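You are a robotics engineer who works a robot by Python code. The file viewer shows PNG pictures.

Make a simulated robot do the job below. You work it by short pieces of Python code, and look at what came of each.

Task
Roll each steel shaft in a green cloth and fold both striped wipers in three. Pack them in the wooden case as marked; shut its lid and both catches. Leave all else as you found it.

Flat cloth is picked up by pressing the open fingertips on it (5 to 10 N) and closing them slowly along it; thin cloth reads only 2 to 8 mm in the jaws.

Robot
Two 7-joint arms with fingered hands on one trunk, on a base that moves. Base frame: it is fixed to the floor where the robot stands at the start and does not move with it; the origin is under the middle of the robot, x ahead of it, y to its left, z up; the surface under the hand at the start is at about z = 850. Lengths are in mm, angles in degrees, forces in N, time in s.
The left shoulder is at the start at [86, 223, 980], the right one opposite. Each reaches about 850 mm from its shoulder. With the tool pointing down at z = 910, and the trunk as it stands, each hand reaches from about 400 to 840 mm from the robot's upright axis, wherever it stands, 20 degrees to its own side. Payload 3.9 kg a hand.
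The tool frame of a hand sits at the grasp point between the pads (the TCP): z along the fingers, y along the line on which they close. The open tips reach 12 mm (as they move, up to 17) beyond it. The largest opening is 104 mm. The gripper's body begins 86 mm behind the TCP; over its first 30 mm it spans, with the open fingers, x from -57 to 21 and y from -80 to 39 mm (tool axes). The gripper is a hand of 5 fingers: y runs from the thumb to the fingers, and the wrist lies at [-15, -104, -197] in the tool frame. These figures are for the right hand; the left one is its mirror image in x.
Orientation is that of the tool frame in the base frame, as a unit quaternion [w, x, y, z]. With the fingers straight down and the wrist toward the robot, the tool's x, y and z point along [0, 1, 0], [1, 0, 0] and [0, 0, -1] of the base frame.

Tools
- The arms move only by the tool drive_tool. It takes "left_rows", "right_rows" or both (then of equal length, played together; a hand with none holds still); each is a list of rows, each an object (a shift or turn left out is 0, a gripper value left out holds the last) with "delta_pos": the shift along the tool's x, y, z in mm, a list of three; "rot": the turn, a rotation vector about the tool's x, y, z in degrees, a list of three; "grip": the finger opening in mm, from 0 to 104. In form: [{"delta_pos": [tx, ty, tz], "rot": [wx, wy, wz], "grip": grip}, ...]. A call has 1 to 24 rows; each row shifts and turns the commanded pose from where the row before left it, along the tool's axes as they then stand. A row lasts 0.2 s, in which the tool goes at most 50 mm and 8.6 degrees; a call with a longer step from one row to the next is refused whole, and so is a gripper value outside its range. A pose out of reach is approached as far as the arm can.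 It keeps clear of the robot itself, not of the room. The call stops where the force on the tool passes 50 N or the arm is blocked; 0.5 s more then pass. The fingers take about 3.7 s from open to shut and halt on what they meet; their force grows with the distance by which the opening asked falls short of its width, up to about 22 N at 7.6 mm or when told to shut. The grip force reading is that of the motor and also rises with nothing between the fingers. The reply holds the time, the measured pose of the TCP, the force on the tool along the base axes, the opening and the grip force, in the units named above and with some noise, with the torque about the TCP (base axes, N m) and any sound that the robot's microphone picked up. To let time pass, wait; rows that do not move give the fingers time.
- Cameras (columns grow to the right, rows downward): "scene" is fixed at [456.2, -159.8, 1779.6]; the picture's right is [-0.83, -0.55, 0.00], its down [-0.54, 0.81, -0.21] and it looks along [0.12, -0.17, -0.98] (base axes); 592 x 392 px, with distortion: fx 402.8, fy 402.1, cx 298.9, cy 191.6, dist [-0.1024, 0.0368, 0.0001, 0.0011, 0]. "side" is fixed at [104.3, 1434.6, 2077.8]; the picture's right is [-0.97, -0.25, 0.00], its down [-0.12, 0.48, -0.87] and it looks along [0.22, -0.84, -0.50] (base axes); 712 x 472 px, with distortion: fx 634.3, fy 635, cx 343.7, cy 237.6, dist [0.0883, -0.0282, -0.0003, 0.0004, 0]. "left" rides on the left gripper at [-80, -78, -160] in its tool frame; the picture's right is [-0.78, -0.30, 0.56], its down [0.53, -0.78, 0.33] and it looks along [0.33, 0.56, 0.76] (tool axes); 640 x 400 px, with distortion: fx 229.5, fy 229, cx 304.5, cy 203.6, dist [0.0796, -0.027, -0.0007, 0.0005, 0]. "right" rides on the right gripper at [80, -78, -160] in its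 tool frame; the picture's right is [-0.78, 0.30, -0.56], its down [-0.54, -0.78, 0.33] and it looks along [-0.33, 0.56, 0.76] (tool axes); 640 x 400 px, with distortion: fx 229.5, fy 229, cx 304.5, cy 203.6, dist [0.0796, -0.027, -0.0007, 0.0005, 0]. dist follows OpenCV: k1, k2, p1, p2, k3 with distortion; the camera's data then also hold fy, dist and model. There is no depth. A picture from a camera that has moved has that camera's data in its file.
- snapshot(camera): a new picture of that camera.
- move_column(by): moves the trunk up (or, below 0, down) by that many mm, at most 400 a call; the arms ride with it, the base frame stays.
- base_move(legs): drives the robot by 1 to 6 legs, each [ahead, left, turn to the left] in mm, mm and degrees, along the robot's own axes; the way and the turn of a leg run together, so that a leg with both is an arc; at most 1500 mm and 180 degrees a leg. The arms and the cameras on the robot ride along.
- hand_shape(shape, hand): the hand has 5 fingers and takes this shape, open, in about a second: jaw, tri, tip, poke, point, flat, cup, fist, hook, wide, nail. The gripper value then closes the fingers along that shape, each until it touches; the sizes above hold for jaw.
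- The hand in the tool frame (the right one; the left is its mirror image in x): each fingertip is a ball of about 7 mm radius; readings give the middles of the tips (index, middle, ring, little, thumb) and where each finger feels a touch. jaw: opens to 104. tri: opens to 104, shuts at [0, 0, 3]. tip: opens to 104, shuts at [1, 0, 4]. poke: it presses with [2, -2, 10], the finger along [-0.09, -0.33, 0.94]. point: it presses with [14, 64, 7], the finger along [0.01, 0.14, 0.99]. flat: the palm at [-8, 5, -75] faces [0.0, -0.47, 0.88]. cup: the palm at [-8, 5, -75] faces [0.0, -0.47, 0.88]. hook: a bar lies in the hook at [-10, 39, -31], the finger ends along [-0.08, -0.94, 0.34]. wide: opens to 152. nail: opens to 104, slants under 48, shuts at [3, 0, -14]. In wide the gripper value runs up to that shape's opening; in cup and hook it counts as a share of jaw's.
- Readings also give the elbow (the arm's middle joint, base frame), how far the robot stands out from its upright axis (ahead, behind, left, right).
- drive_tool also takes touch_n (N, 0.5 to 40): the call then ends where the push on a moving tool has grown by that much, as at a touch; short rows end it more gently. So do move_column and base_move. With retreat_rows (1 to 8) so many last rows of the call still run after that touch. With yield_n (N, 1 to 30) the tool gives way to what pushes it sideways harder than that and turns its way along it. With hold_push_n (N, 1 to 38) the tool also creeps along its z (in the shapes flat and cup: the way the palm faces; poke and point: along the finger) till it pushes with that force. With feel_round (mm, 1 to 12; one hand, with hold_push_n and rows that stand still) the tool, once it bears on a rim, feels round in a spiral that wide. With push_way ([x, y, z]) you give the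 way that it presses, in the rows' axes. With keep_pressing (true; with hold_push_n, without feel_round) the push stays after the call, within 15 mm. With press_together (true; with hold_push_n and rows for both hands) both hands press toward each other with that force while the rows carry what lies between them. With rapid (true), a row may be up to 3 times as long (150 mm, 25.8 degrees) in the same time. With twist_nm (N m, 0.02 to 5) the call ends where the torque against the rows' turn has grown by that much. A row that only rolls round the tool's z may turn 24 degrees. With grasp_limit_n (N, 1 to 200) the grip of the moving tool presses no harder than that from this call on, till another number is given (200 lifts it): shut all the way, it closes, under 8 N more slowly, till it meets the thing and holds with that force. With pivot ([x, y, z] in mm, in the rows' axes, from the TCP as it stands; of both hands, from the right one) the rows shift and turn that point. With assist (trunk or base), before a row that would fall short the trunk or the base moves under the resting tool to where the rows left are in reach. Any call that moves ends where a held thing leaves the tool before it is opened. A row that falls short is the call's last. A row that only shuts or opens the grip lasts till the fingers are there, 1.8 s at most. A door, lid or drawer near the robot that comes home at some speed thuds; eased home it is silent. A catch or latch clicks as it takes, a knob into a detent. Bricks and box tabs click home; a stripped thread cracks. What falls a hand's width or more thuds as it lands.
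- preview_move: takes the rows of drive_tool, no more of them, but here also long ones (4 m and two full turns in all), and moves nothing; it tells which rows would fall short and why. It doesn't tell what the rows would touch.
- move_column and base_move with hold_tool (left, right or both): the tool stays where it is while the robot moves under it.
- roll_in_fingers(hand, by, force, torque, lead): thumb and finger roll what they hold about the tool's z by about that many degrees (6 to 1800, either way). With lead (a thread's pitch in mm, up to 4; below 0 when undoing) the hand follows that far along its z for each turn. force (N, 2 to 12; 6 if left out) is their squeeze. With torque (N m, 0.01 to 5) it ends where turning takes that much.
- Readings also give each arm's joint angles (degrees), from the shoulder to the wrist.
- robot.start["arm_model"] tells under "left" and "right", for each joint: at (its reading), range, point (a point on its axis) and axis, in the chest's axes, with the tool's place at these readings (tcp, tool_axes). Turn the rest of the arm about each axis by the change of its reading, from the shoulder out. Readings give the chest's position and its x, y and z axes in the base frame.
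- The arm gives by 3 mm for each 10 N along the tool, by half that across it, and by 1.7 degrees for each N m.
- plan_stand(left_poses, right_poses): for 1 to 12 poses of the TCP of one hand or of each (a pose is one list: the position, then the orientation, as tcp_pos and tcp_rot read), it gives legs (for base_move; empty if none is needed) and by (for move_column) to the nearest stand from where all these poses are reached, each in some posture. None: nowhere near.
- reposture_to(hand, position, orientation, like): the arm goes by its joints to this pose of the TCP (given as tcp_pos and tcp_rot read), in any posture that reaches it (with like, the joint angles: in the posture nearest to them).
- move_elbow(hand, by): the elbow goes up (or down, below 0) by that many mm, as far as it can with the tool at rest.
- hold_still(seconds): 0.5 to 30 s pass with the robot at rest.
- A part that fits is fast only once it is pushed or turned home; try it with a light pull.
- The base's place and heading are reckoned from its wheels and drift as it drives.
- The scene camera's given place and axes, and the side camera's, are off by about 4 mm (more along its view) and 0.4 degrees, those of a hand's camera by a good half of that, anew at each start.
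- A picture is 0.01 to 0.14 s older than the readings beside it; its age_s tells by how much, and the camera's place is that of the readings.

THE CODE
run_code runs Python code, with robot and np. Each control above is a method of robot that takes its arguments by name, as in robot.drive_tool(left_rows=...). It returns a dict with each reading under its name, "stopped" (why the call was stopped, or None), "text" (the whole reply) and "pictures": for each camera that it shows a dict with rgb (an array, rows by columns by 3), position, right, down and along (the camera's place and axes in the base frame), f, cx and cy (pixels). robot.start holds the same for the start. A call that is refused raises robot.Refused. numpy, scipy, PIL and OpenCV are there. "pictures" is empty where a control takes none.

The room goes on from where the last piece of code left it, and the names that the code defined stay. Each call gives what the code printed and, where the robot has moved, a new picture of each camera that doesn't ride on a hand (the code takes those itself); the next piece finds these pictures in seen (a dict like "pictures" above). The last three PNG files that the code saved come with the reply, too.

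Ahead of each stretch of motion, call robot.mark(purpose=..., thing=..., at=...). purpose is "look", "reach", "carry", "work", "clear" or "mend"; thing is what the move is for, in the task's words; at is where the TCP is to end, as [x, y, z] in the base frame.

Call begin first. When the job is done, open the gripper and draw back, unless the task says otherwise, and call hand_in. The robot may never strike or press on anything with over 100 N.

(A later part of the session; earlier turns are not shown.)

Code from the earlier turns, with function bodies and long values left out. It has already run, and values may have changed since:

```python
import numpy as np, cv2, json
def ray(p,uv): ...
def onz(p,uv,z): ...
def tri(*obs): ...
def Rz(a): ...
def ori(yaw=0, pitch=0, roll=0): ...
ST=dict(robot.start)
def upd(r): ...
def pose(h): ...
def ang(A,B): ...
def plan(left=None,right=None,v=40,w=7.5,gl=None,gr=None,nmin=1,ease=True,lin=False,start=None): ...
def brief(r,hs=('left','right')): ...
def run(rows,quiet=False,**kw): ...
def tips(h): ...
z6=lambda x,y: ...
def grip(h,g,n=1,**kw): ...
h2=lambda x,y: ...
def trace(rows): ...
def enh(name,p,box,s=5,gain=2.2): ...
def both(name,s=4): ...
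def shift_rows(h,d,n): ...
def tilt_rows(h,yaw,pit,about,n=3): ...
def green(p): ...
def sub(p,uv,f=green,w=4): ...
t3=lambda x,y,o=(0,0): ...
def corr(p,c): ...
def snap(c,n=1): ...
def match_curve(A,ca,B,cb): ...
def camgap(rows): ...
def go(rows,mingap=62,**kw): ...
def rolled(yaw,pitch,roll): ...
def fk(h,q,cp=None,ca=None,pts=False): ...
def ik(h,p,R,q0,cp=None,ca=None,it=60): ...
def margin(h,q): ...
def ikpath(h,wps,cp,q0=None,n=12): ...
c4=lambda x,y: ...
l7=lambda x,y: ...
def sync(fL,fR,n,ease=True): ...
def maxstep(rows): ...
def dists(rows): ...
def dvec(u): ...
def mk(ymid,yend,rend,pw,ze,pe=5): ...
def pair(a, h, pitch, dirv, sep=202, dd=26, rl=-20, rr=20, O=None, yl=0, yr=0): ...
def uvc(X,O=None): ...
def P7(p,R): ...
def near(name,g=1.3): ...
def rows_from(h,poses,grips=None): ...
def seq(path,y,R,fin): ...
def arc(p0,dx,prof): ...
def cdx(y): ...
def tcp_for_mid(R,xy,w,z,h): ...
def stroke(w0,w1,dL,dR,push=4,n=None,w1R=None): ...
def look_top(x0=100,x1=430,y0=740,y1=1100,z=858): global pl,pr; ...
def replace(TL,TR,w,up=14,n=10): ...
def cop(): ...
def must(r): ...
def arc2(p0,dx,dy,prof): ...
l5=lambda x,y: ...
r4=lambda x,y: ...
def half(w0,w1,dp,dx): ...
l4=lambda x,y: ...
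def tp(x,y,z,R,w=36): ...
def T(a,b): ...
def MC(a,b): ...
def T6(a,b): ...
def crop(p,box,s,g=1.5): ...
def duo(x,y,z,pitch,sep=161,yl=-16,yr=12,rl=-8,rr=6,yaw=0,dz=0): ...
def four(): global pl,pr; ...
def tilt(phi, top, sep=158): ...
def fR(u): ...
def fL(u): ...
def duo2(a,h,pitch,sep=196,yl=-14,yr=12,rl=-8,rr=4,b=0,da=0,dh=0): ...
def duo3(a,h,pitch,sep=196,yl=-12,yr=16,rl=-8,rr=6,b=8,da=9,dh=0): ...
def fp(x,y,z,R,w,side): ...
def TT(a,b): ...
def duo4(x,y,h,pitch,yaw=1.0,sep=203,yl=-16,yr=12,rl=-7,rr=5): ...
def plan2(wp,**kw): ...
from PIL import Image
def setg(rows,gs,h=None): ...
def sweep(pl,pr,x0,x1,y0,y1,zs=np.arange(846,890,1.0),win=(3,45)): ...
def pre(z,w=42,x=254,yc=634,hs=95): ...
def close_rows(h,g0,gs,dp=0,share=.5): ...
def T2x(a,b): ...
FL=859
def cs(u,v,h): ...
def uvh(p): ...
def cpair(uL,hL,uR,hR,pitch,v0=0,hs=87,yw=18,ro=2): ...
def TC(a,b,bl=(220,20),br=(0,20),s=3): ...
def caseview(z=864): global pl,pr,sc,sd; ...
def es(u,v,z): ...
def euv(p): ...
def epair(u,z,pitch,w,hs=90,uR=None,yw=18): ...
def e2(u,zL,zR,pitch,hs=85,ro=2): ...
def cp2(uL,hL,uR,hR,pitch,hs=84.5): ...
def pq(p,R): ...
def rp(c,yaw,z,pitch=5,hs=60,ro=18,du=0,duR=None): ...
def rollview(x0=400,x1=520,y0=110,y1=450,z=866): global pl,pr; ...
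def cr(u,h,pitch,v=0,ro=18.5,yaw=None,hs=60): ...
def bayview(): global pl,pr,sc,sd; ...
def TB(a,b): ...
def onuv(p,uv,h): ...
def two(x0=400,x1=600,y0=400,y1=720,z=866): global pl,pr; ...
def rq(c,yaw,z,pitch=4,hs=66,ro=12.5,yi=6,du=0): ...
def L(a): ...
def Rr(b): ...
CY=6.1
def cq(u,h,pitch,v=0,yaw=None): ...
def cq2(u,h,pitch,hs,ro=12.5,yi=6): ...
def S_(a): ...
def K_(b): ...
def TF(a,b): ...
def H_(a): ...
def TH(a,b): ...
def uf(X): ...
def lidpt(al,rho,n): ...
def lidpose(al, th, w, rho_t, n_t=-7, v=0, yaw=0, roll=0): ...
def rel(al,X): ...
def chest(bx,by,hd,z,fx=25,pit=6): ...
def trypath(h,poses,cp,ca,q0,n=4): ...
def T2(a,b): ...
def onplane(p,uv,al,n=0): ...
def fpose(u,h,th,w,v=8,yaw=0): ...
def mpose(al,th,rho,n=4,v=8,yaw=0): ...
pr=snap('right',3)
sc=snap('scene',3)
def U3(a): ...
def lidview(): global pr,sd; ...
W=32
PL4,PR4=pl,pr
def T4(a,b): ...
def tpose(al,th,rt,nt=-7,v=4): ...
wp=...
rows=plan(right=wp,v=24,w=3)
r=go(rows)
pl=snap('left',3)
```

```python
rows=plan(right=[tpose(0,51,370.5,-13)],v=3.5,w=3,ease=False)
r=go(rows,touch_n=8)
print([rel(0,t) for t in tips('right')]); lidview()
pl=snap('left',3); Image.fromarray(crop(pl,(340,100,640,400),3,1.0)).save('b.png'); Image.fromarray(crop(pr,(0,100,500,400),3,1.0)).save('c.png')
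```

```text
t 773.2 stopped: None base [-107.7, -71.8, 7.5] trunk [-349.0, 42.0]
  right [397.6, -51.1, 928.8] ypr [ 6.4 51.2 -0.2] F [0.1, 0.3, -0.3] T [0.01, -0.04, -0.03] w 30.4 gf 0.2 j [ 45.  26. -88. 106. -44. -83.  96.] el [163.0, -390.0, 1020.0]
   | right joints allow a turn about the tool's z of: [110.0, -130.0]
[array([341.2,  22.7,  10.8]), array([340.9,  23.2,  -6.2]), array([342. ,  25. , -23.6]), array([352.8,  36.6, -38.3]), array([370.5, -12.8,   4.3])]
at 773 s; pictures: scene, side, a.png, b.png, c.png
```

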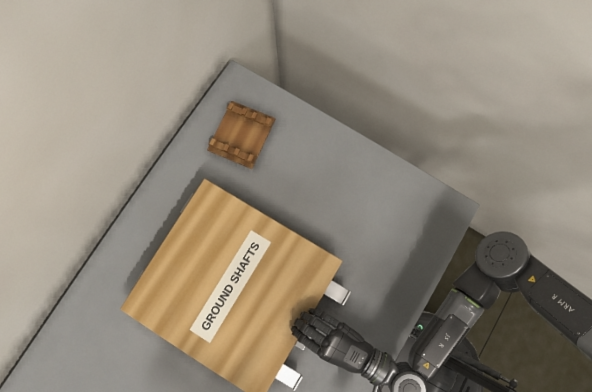

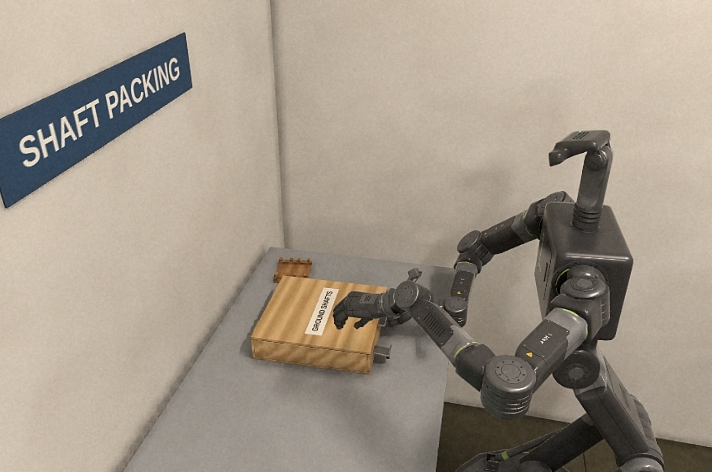

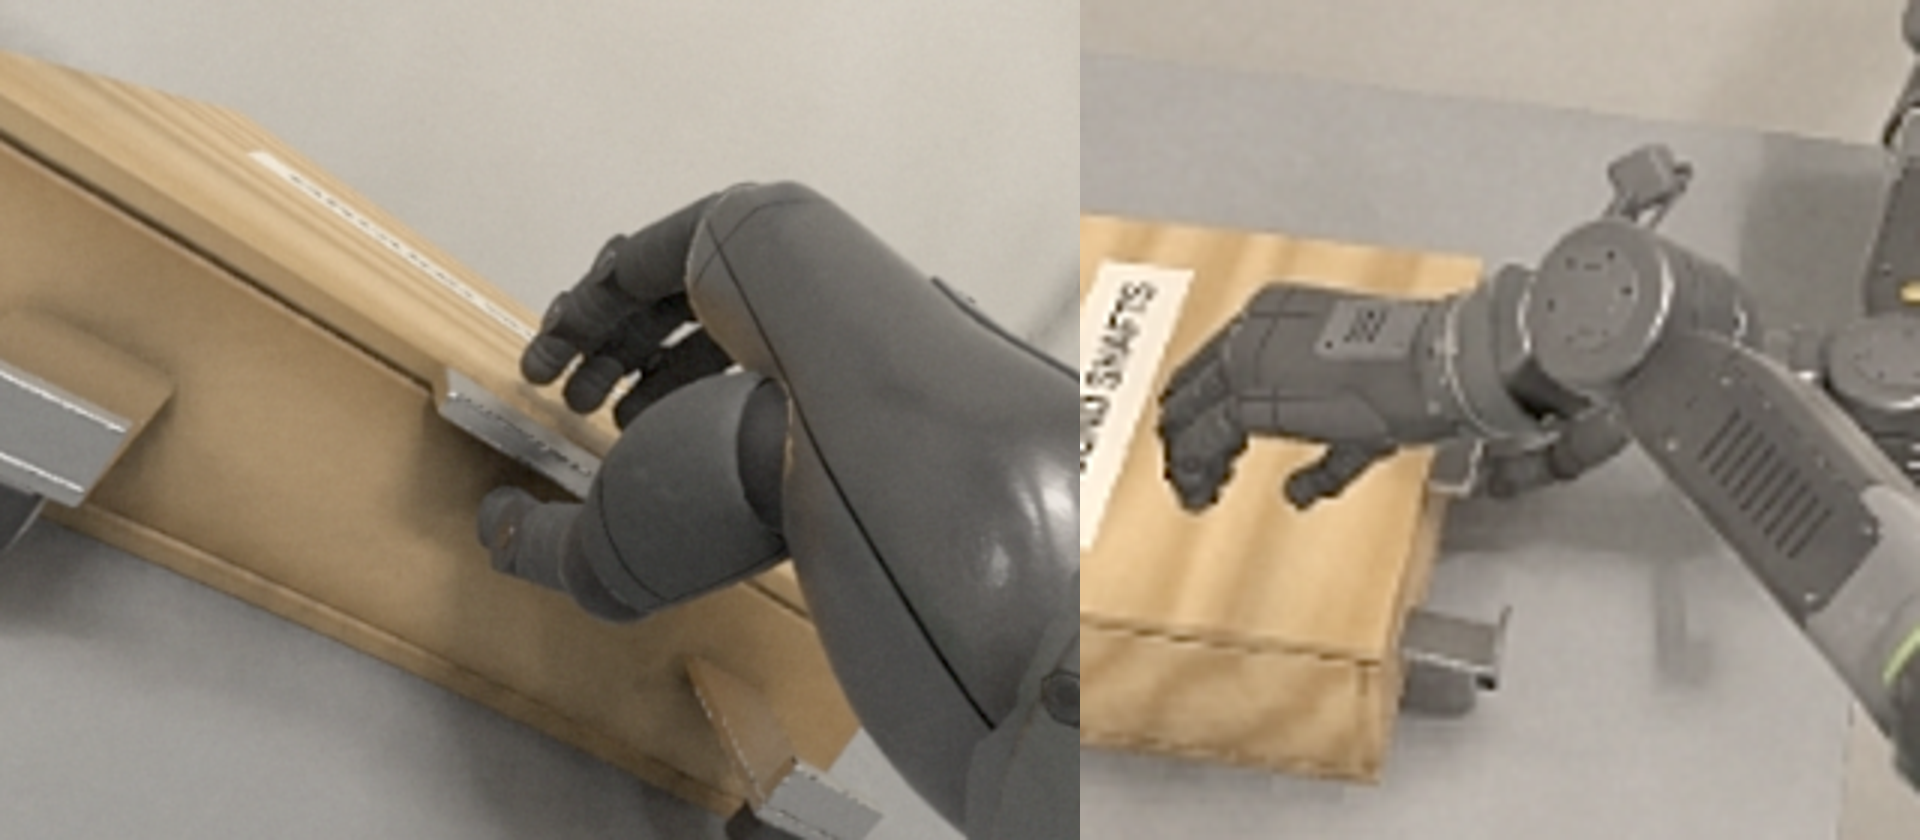

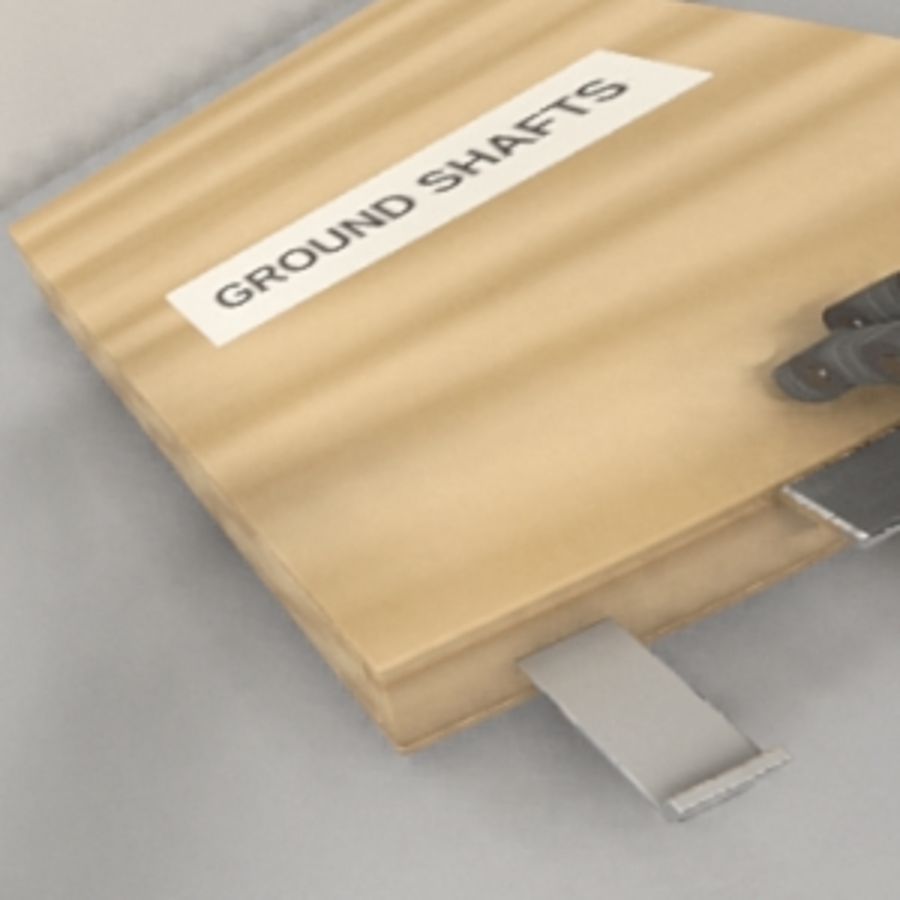

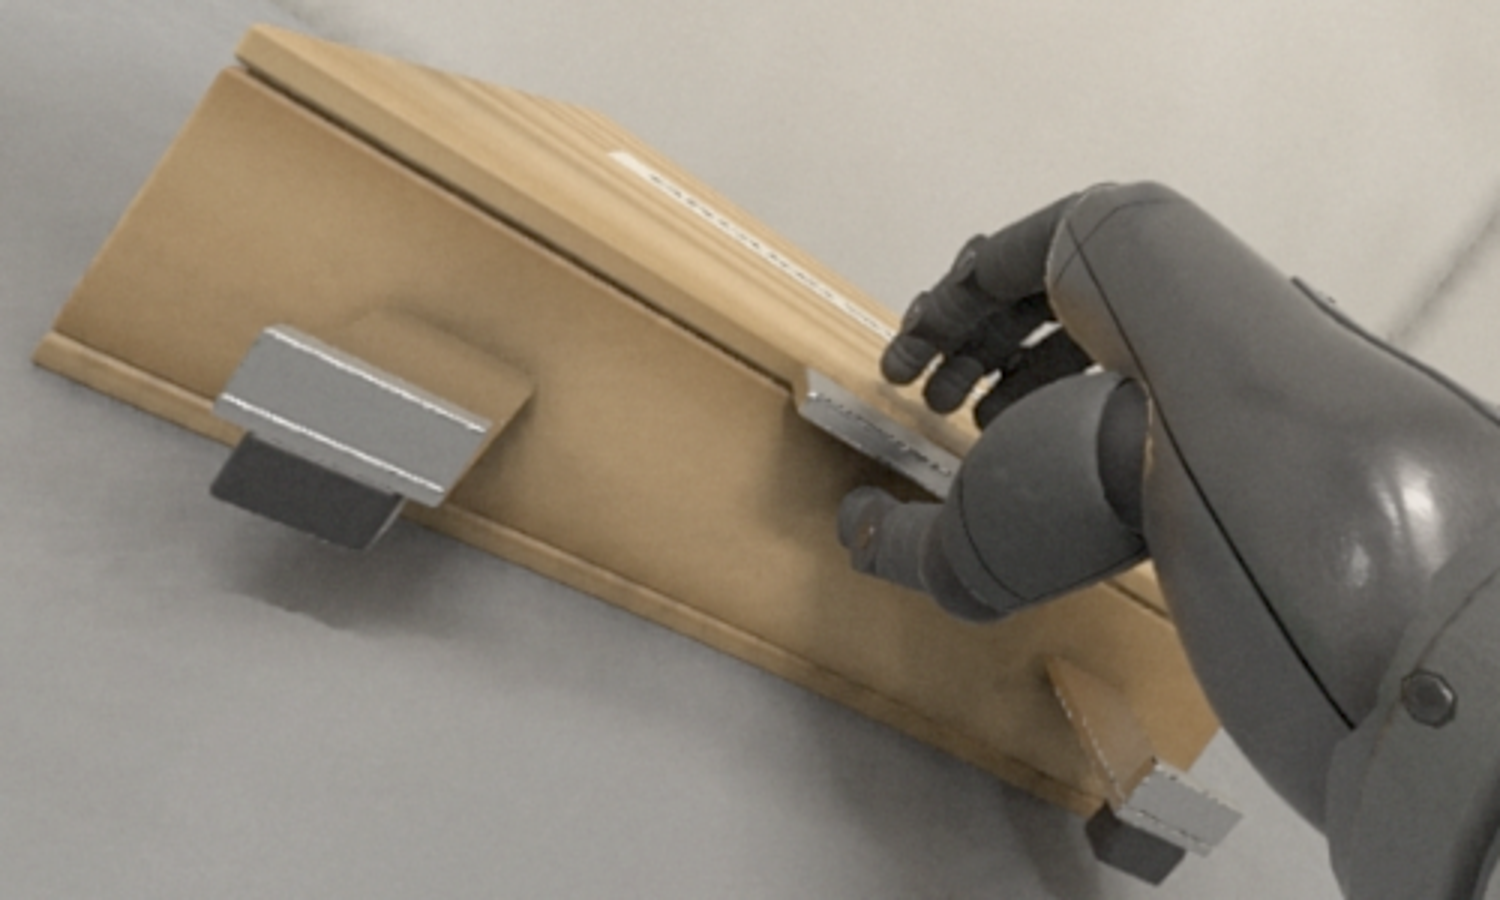

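```python
PL5,PR5=pl,pr
def A5(a): return (340+(a[0]+.5)/3-.5,100+(a[1]+.5)/3-.5)
def B5(b): return ((b[0]+.5)/3-.5,100+(b[1]+.5)/3-.5)
def T5(a,b): X,e=tri((PL5,A5(a)),(PR5,B5(b))); return uvh(X),e
print('hook top L',T5((674,811),(266,332)),'R',T5((791,758),(489,431)))
print('end bottom L',T5((678,822),(214,411)),'root R',T5((609,618),(531,384)))
print('lid FL top',T5((377,672),(256,24)),'tab L tip top',T5((861,540),(812,393)),'box FL bottom',T5((400,751),(33,362)))
def onv(p,uv,v):
    nrm=Rz(CY)@np.array([0,1.,0]); P0=cs(0,v,0); d=ray(p,uv); o=np.array(p['position']); return uvh(o+d*((P0-o)@nrm)/(d@nrm))
def onu(p,uv,u):
    nrm=Rz(CY)@np.array([1.,0,0]); P0=cs(u,0,0); d=ray(p,uv); o=np.array(p['position']); return uvh(o+d*((P0-o)@nrm)/(d@nrm))
print('cam',uvh(PR5['position']))
for u in(-200,-205,-210): print(u,'lipL',onu(PR5,B5((211,492)),u),onu(PR5,B5((362,549)),u),'lipR',onu(PR5,B5((1094,850)),u),onu(PR5,B5((1158,885)),u))
print('right catch',onu(PR5,B5((1048,655)),-163),[onu(PR5,B5(b),-211) for b in((1155,760),(1241,815),(1122,808),(1207,857))])
sd=snap('side',8)
Image.fromarray(np.hstack([crop(sd,(365,335,400,370),24,1.3),crop(PR5,(50,190,190,300),8,1.4)[:840]])).save('a.png')
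```

```text
hook top L (array([-211.5,  123.6,   44.3]), array([2., 2.])) R (array([-213.2,   90. ,   45.9]), array([1.8, 1.8]))
end bottom L (array([-212.4,  122. ,   30.6]), array([1., 1.])) root R (array([-163.4,   90. ,   35.9]), array([1., 1.]))
lid FL top (array([-161.1,  168. ,   74.3]), array([1.7, 1.7])) tab L tip top (array([-184.8,   39.2,   73.2]), array([1.4, 1.4])) box FL bottom (array([-159.2,  167.9,   -8.4]), array([1.3, 1.3]))
cam [-338.7   82.9  109.7]
-200 lipL [-200.   118.5   10.2] [-200.    94.5   10.4] lipR [-200.   -98.2   10.9] [-200.  -125.4    9.2]
-205 lipL [-205.   117.2   13.8] [-205.    94.1   14. ] lipR [-205.   -91.7   14.5] [-205.  -117.9   12.8]
-210 lipL [-210.   115.9   17.4] [-210.    93.7   17.6] lipR [-210.   -85.2   18. ] [-210.  -110.4   16.5]
right catch [-163.   -82.7   36.4] [array([-211. ,  -82.7,   46.2]), array([-211. , -118.2,   43.9]), array([-211. ,  -83.2,   31.5]), array([-211. , -117.3,   29.6])]
at 773 s; pictures: a.png
```

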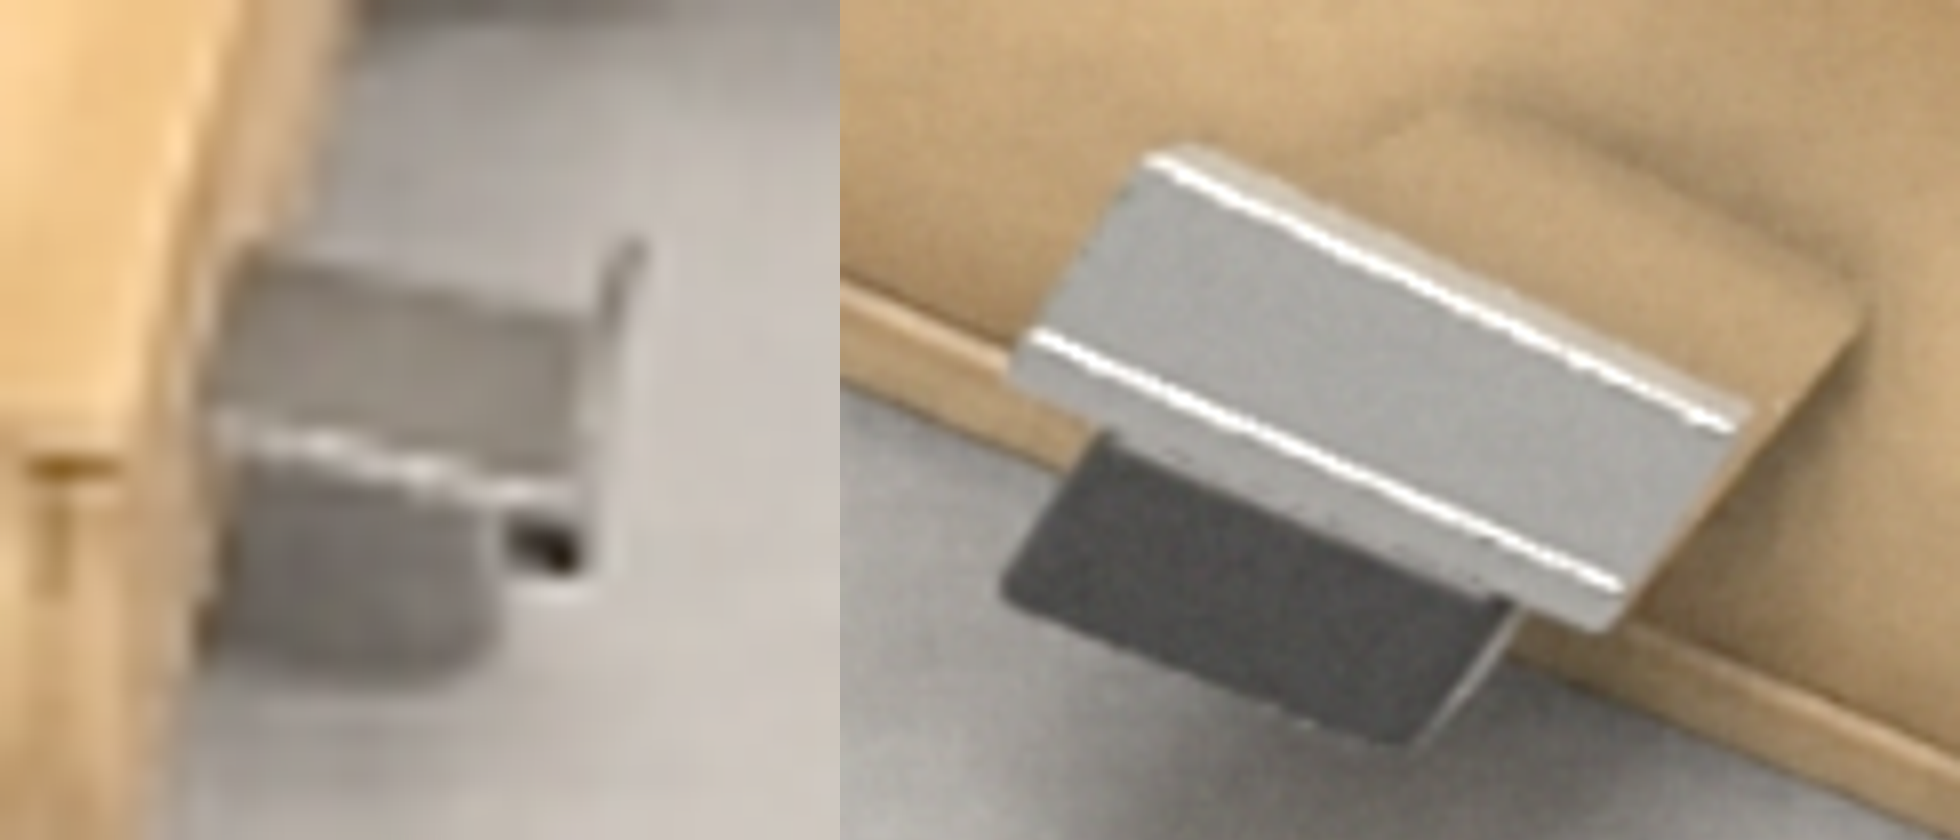

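```python
TH_=np.array([0,-55.5,2.3])
def kpose(u,v,h,th=54,off=None):
    R=ori(CY,th,0); return cs(u,v,h)-R@(TH_ if off is None else off),R
VR=-100.5; VL=105
robot.mark(purpose='reach',thing='right catch of the case',at=[float(x) for x in kpose(-204,VR,6)[0]])
pR,RR=pose('right'); print(uvh(pR),uvh(kpose(-232,VR,8)[0]))
wr=[(cs(-184,2,70),ori(CY,52,0)),(cs(-203,-30,66),ori(CY,53,0)),(cs(-205,-80,59),ori(CY,54,0)),kpose(-230,VR,8)]
wl=[(cs(-95,165,190),ori(2,13,-5)),(cs(-72,88,125),ori(CY,5,0)),(cs(-70,80,92),ori(CY,4,0))]
rows=plan(right=wr,left=wl,v=22,w=4,gr=96,nmin=13)
print(len(rows['right_rows']),camgap(rows)); print(robot.preview_move(**rows)['text'])
```

```text
[-162.4    4.4   69.8] [-201.2 -100.5   54.3]
13 [296, 291, 289, 289, 290, 290, 290, 290, 290, 288, 281, 273, 269]
every row is in reach
left fingertips at the last pose, as now bent (base frame): [[499.0, 29.0, 948.0], [497.0, 46.0, 948.0], [495.0, 63.0, 952.0], [496.0, 77.0, 964.0], [464.0, 31.0, 946.0]]
right fingertips at the last pose, as now bent (base frame): [[388.0, -152.0, 929.0], [390.0, -169.0, 929.0], [390.0, -186.0, 932.0], [381.0, -202.0, 941.0], [361.0, -161.0, 893.0]]
at 773 s; pictures: scene, side
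```

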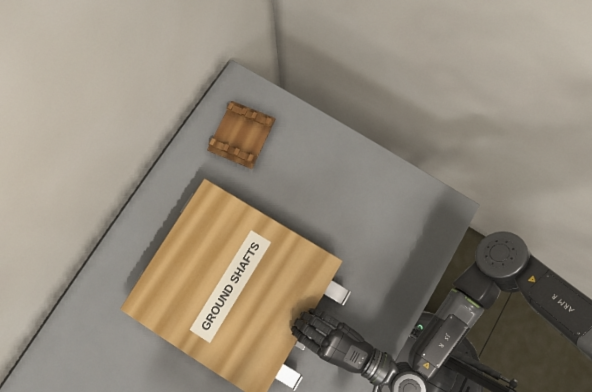

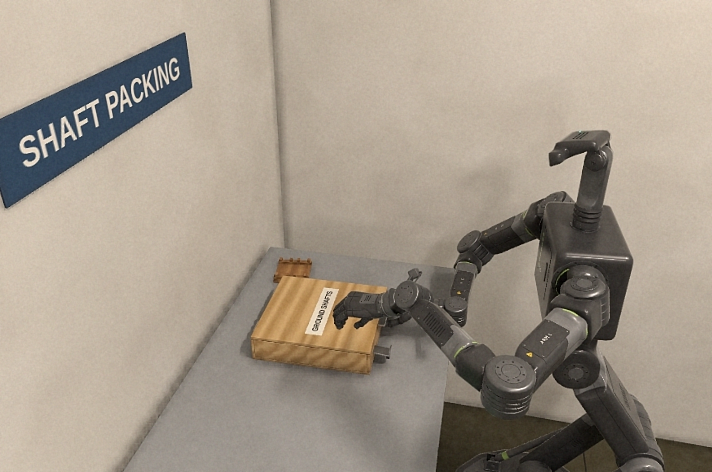

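```python
r=must(go(rows))
print([uvh(t) for t in tips('right')],[uvh(t) for t in tips('left')]); print(ST['right_fingertips'])
def catchview(h):
    global pr,pl,sd,sc
    p=snap(h,3); sd=snap('side',4); sc=snap('scene',4)
    if h=='right': pr=p; a=crop(p,(130,170,410,380),4,1.15)
    else: pl=p; a=crop(p,(200,170,480,380),4,1.15)
    Image.fromarray(a).save('a.png')
    Image.fromarray(np.hstack([crop(sd,(330,270,450,390),7,1.1),crop(sc,(250,252,390,392),6,1.1)])).save('b.png')
catchview('right')
```

```text
t 776.9 stopped: None base [-107.7, -71.9, 7.5] trunk [-349.0, 42.0]
  left [481.6, 32.5, 950.7] ypr [6.  4.1 0.2] F [0.6, -0.2, -0.2] T [0.02, 0.08, 0.04] w 18.6 gf 0.1 j [  77.   17.  -86.   80. -141.   69. -111.] el [171.0, 271.0, 1160.0]
  right [371.7, -159.4, 912.5] ypr [ 5.3 53.7  0.7] F [0.0, 0.3, -0.4] T [0.02, -0.09, -0.04] w 95.0 gf 0.0 j [ 41.  44. -92. 115. -53. -81. 107.] el [123.0, -482.0, 1044.0]
   | left joints allow a turn about the tool's z of: [40.0, -80.0]
   | right joints allow a turn about the tool's z of: [150.0, -120.0]
[array([-163.9,  -94.6,   95.4]), array([-163.1, -112. ,   95.4]), array([-166.3, -129.1,   99. ]), array([-181.6, -143.9,  107.5]), array([-229.8,  -99.9,    7.1])] [array([-52. ,  72.3,  88.6]), array([-52.7,  90.1,  88.7]), array([-52.9, 106.4,  93. ]), array([-51.2, 120.4, 105.5]), array([-87.7,  78.2,  87.2])]
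[[6.4, 54.9, 4.0], [-11.0, 55.5, 4.6], [-28.1, 56.7, -0.1], [-42.9, 54.6, -17.5], [0.2, -55.3, 3.2]]
at 777 s; pictures: scene, side, a.png, b.png
```

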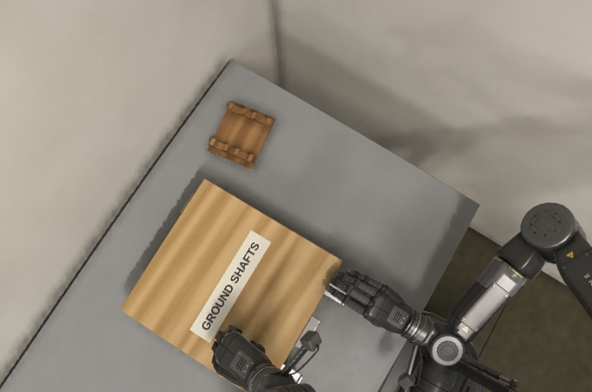

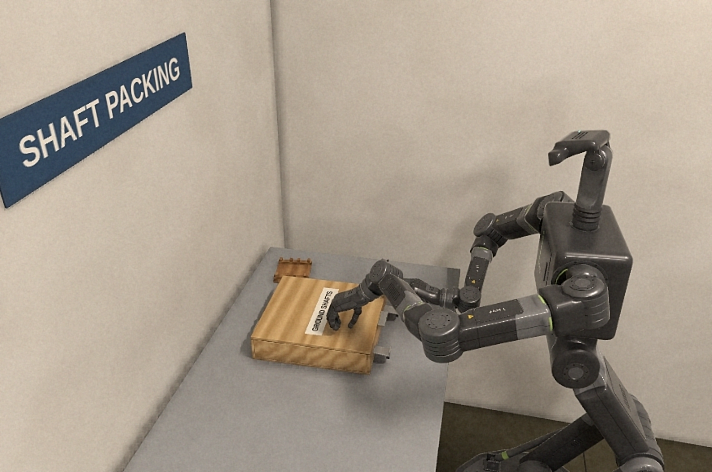

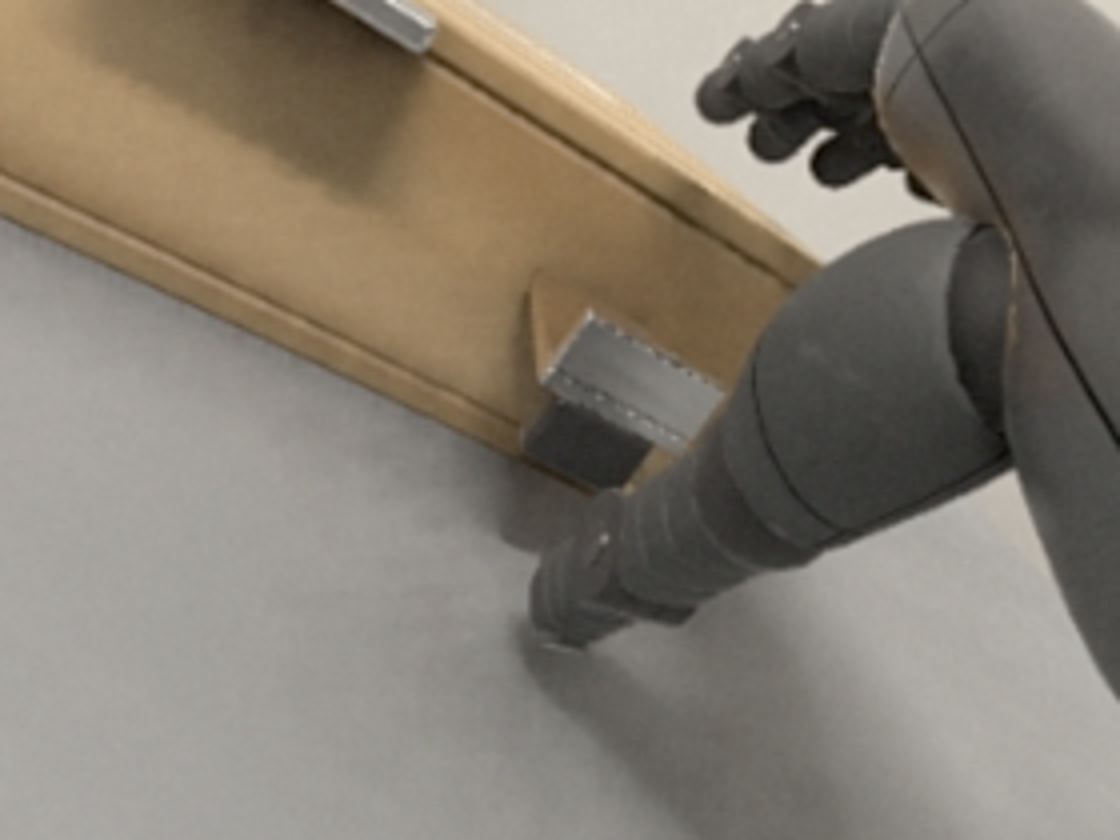

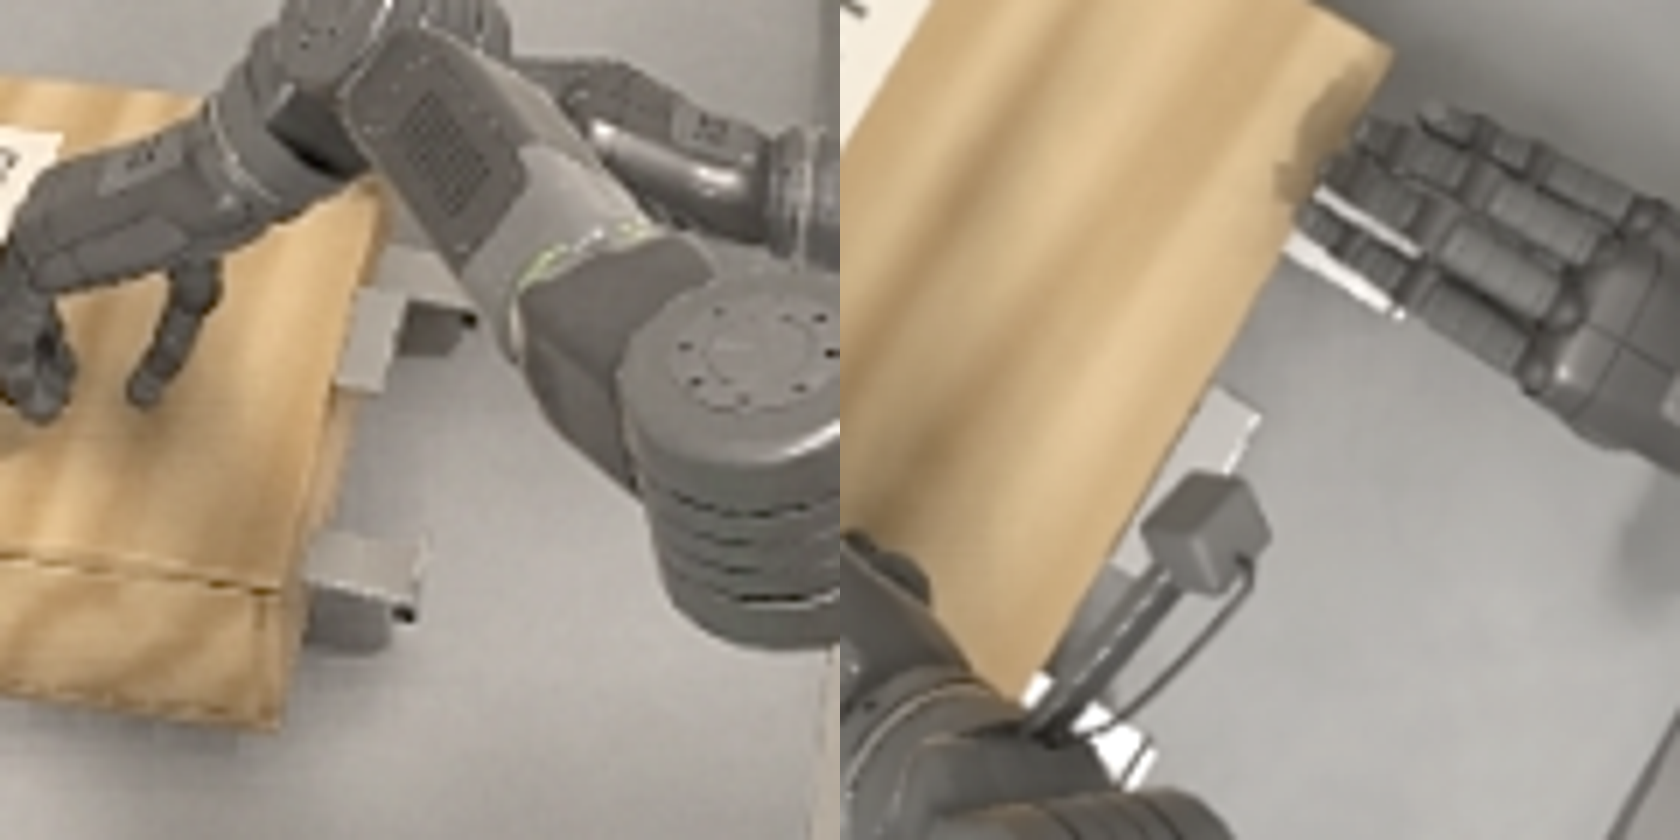

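```python
PR6=pr
def C6(a): return (130+(a[0]+.5)/4-.5,170+(a[1]+.5)/4-.5)
def T6(a,b): X,e=tri((PR5,B5(a)),(PR6,C6(b))); return uvh(X),e
print('hook TL',T6((1155,760),(591,312)),'end BL',T6((1122,808),(540,381)),'lip BL',T6((1094,850),(525,449)),'lip BR',T6((1158,885),(618,489)),'root',T6((1048,655),(531,283)))
for u in(-208,-211): print(u,[onu(PR6,C6(b),u) for b in((591,312),(540,381),(525,449),(618,489))])
print('tab tip',onu(PR6,C6((420,53)),-184.5))
robot.mark(purpose='work',thing='lid of the wooden case (steady it)',at=[float(x) for x in cs(-70,80,84)])
r=run({'left_rows':shift_rows('left',[0,0,-6],2)+[{}]*5},hold_push_n=18,push_way=[float(x) for x in pose('left')[1].T@np.array([0,0,-1.])],keep_pressing=True)
print([uvh(t) for t in tips('left')])
```

```text
hook TL (array([-211.3,  -82.4,   46.3]), array([0., 0.])) end BL (array([-212.3,  -81.5,   31.3]), array([0.9, 0.9])) lip BL (array([-207.3,  -88.7,   15.8]), array([0.3, 0.3])) lip BR (array([-211.4, -108.3,   17.9]), array([0.4, 0.4])) root (array([-161.5,  -84. ,   34.5]), array([1.3, 1.3]))
-208 [array([-208. ,  -83.6,   45.5]), array([-208. ,  -82.9,   28.9]), array([-208. ,  -88.4,   15.8]), array([-208. , -110.2,   17. ])]
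-211 [array([-211. ,  -82.5,   46.2]), array([-211. ,  -81.8,   30. ]), array([-211. ,  -87.2,   17.1]), array([-211. , -108.6,   18.2])]
tab tip [-184.5  -31.1   68.2]
t 778.6 stopped: None base [-107.7, -71.8, 7.6] trunk [-349.0, 42.0]
  left [481.0, 31.8, 946.4] ypr [ 5.9  4.2 -0.1] F [-2.2, 1.3, 17.0] T [-0.05, 0.41, 0.01] w 19.8 gf 0.1 j [  76.   17.  -87.   79. -141.   68. -111.] el [171.0, 270.0, 1158.0]
   | left_mean force: [-2.85, 0.61, 18.47]
   | left_still pressing with: 18
   | left_touch: [-, -, -, -, [-2.5, -20.9, 11.6]]
   | right_mean force: [-0.31, 0.08, -0.25]
   | left joints allow a turn about the tool's z of: [40.0, -80.0]
[array([-52.7,  71.6,  84.3]), array([-53.3,  89.4,  84.4]), array([-53.5, 105.7,  88.6]), array([-51.8, 119.8, 101.1]), array([-87.3,  77.6,  83. ])]
at 779 s; pictures: scene, side
```

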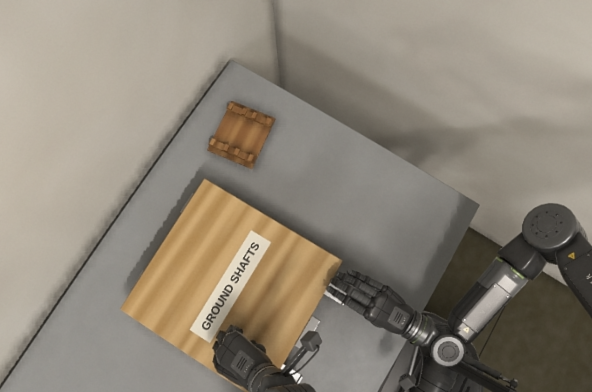

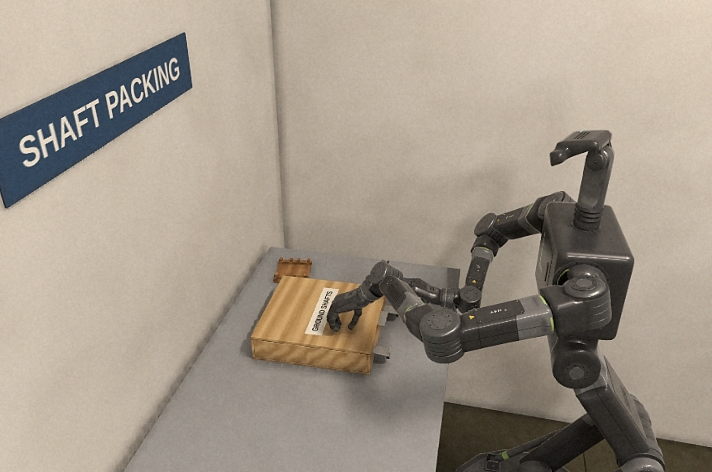

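```python
TH_=np.array([0,-55.3,3.0]); VR=-99.5
def karc(ph,a=40.5,b=23.5):
    f=np.radians(ph); return -164-a*np.cos(f)-b*np.sin(f),33.5+a*np.sin(f)-b*np.cos(f)
def kp(ph,v,**k): u,h=karc(ph,**k); return kpose(u,v,h)
robot.mark(purpose='work',thing='right catch of the case',at=[float(x) for x in kp(90,VR)[0]])
wp=[kpose(-214,VR,4.5),kpose(-205,VR,5.5),kpose(-205.5,VR,12),kp(15,VR),kp(30,VR),kp(45,VR),kp(60,VR)]
rows=plan(right=wp,v=5,w=3,ease=False); print(len(rows['right_rows']))
r=go(rows,touch_n=10)
print(uvh(tips('right')[4]),karc(60)); catchview('right')
```

```text
17
t 783.3 stopped: None base [-107.7, -71.9, 7.5] trunk [-349.0, 42.0]
  right [398.4, -155.9, 961.5] ypr [ 5.9 54.1 -0.1] F [-0.5, 0.6, -0.4] T [0.01, -0.04, -0.09] w 91.8 gf 0.0 j [ 47.  45. -90. 118. -46. -80. 102.] el [140.0, -484.0, 1066.0]
   | left_still pressing with: 18
   | left_touch: [-, -, -, -, [-4.2, -20.9, 11.5]]
   | right_touch: [-, -, -, -, [0.1, -48.9, 5.2]]
   | right joints allow a turn about the tool's z of: [130.0, -110.0]
[-202.9  -99.3   56.9] (np.float64(-204.60159698893432), np.float64(56.824028853269766))
at 783 s; pictures: scene, side, a.png, b.png
```

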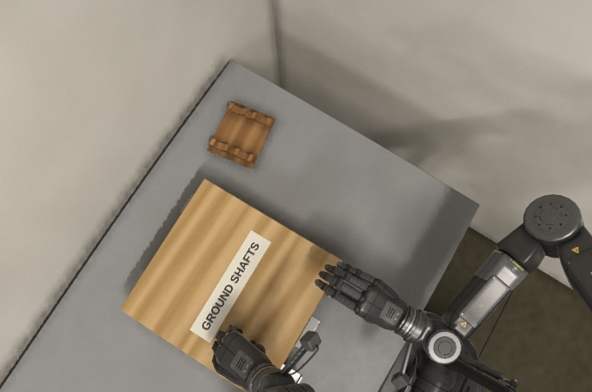

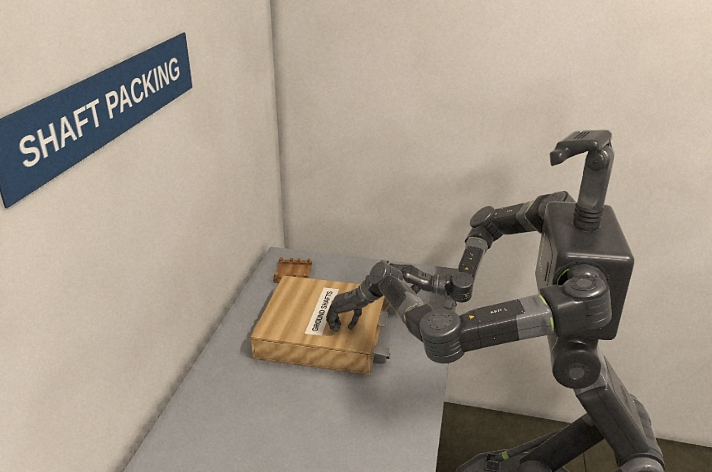

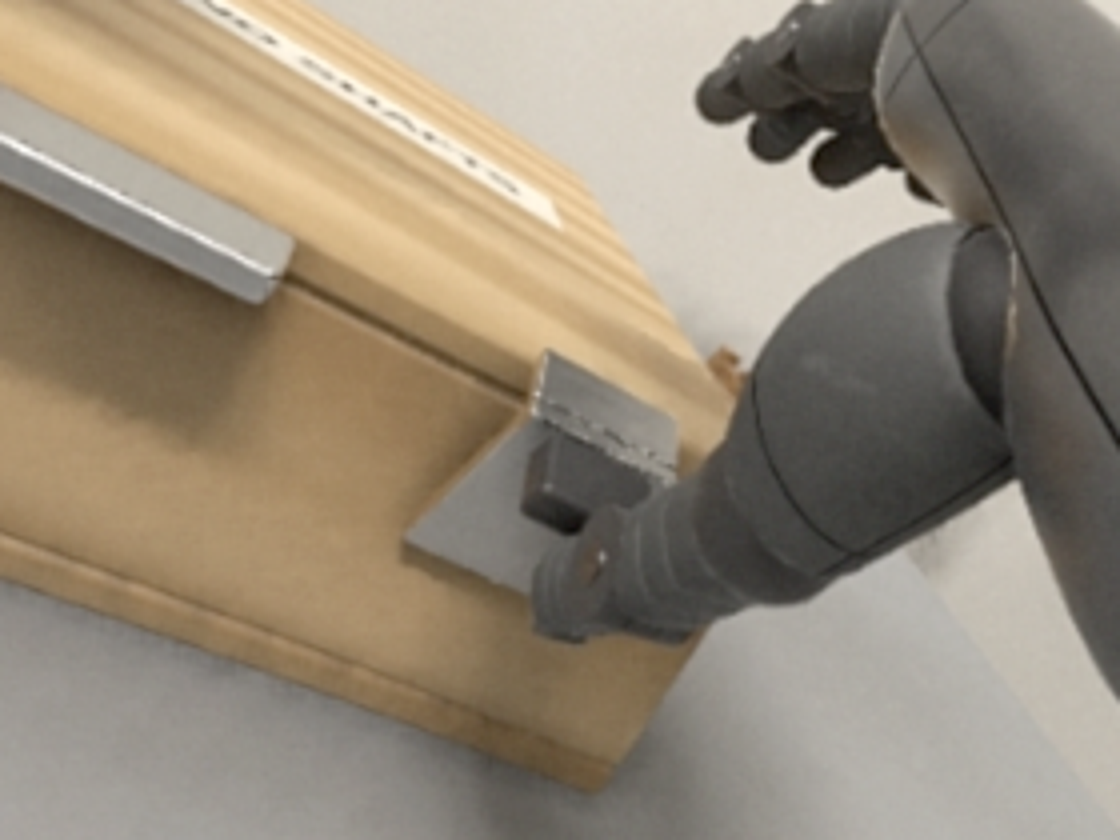

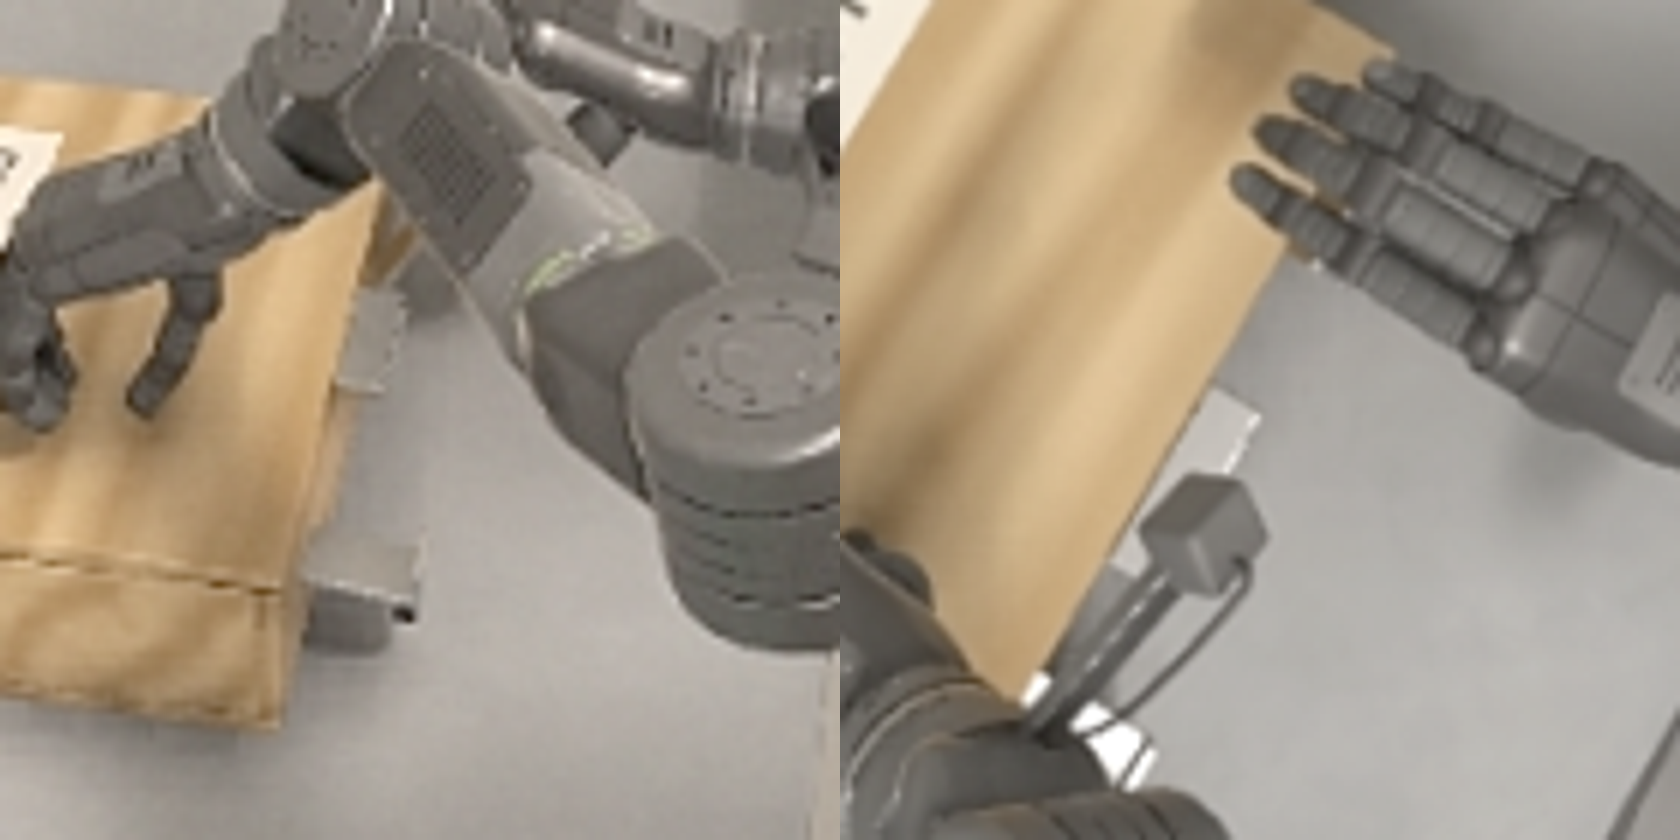

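```python
wp=[kp(70,VR),kp(80,VR),kp(90,VR),kpose(-184.5,VR,74)]
rows=plan(right=wp,v=2.5,w=3,ease=False); print(len(rows['right_rows']))
r=go(rows,touch_n=22)
print(uvh(tips('right')[4]),karc(90)); catchview('right')
```

```text
12
t 786.4 stopped: None base [-107.8, -71.9, 7.5] trunk [-349.0, 42.0]
  right [414.7, -153.1, 979.8] ypr [ 6.5 53.8 -0.1] F [-5.1, 0.0, -0.5] T [-0.01, 0.18, -0.08] w 99.4 gf 0.1 j [ 49.  45. -87. 118. -42. -77. 100.] el [146.0, -484.0, 1075.0]
   | left_still pressing with: 18
   | left_touch: [-, -, -, -, [-4.5, -20.7, 12.1]]
   | right_touch: [-, -, -, -, [0.1, -55.2, 5.7]]
   | right joints allow a turn about the tool's z of: [130.0, -110.0]
[-191.   -99.7   72. ] (np.float64(-187.5), np.float64(74.0))
at 786 s; pictures: scene, side, a.png, b.png
```

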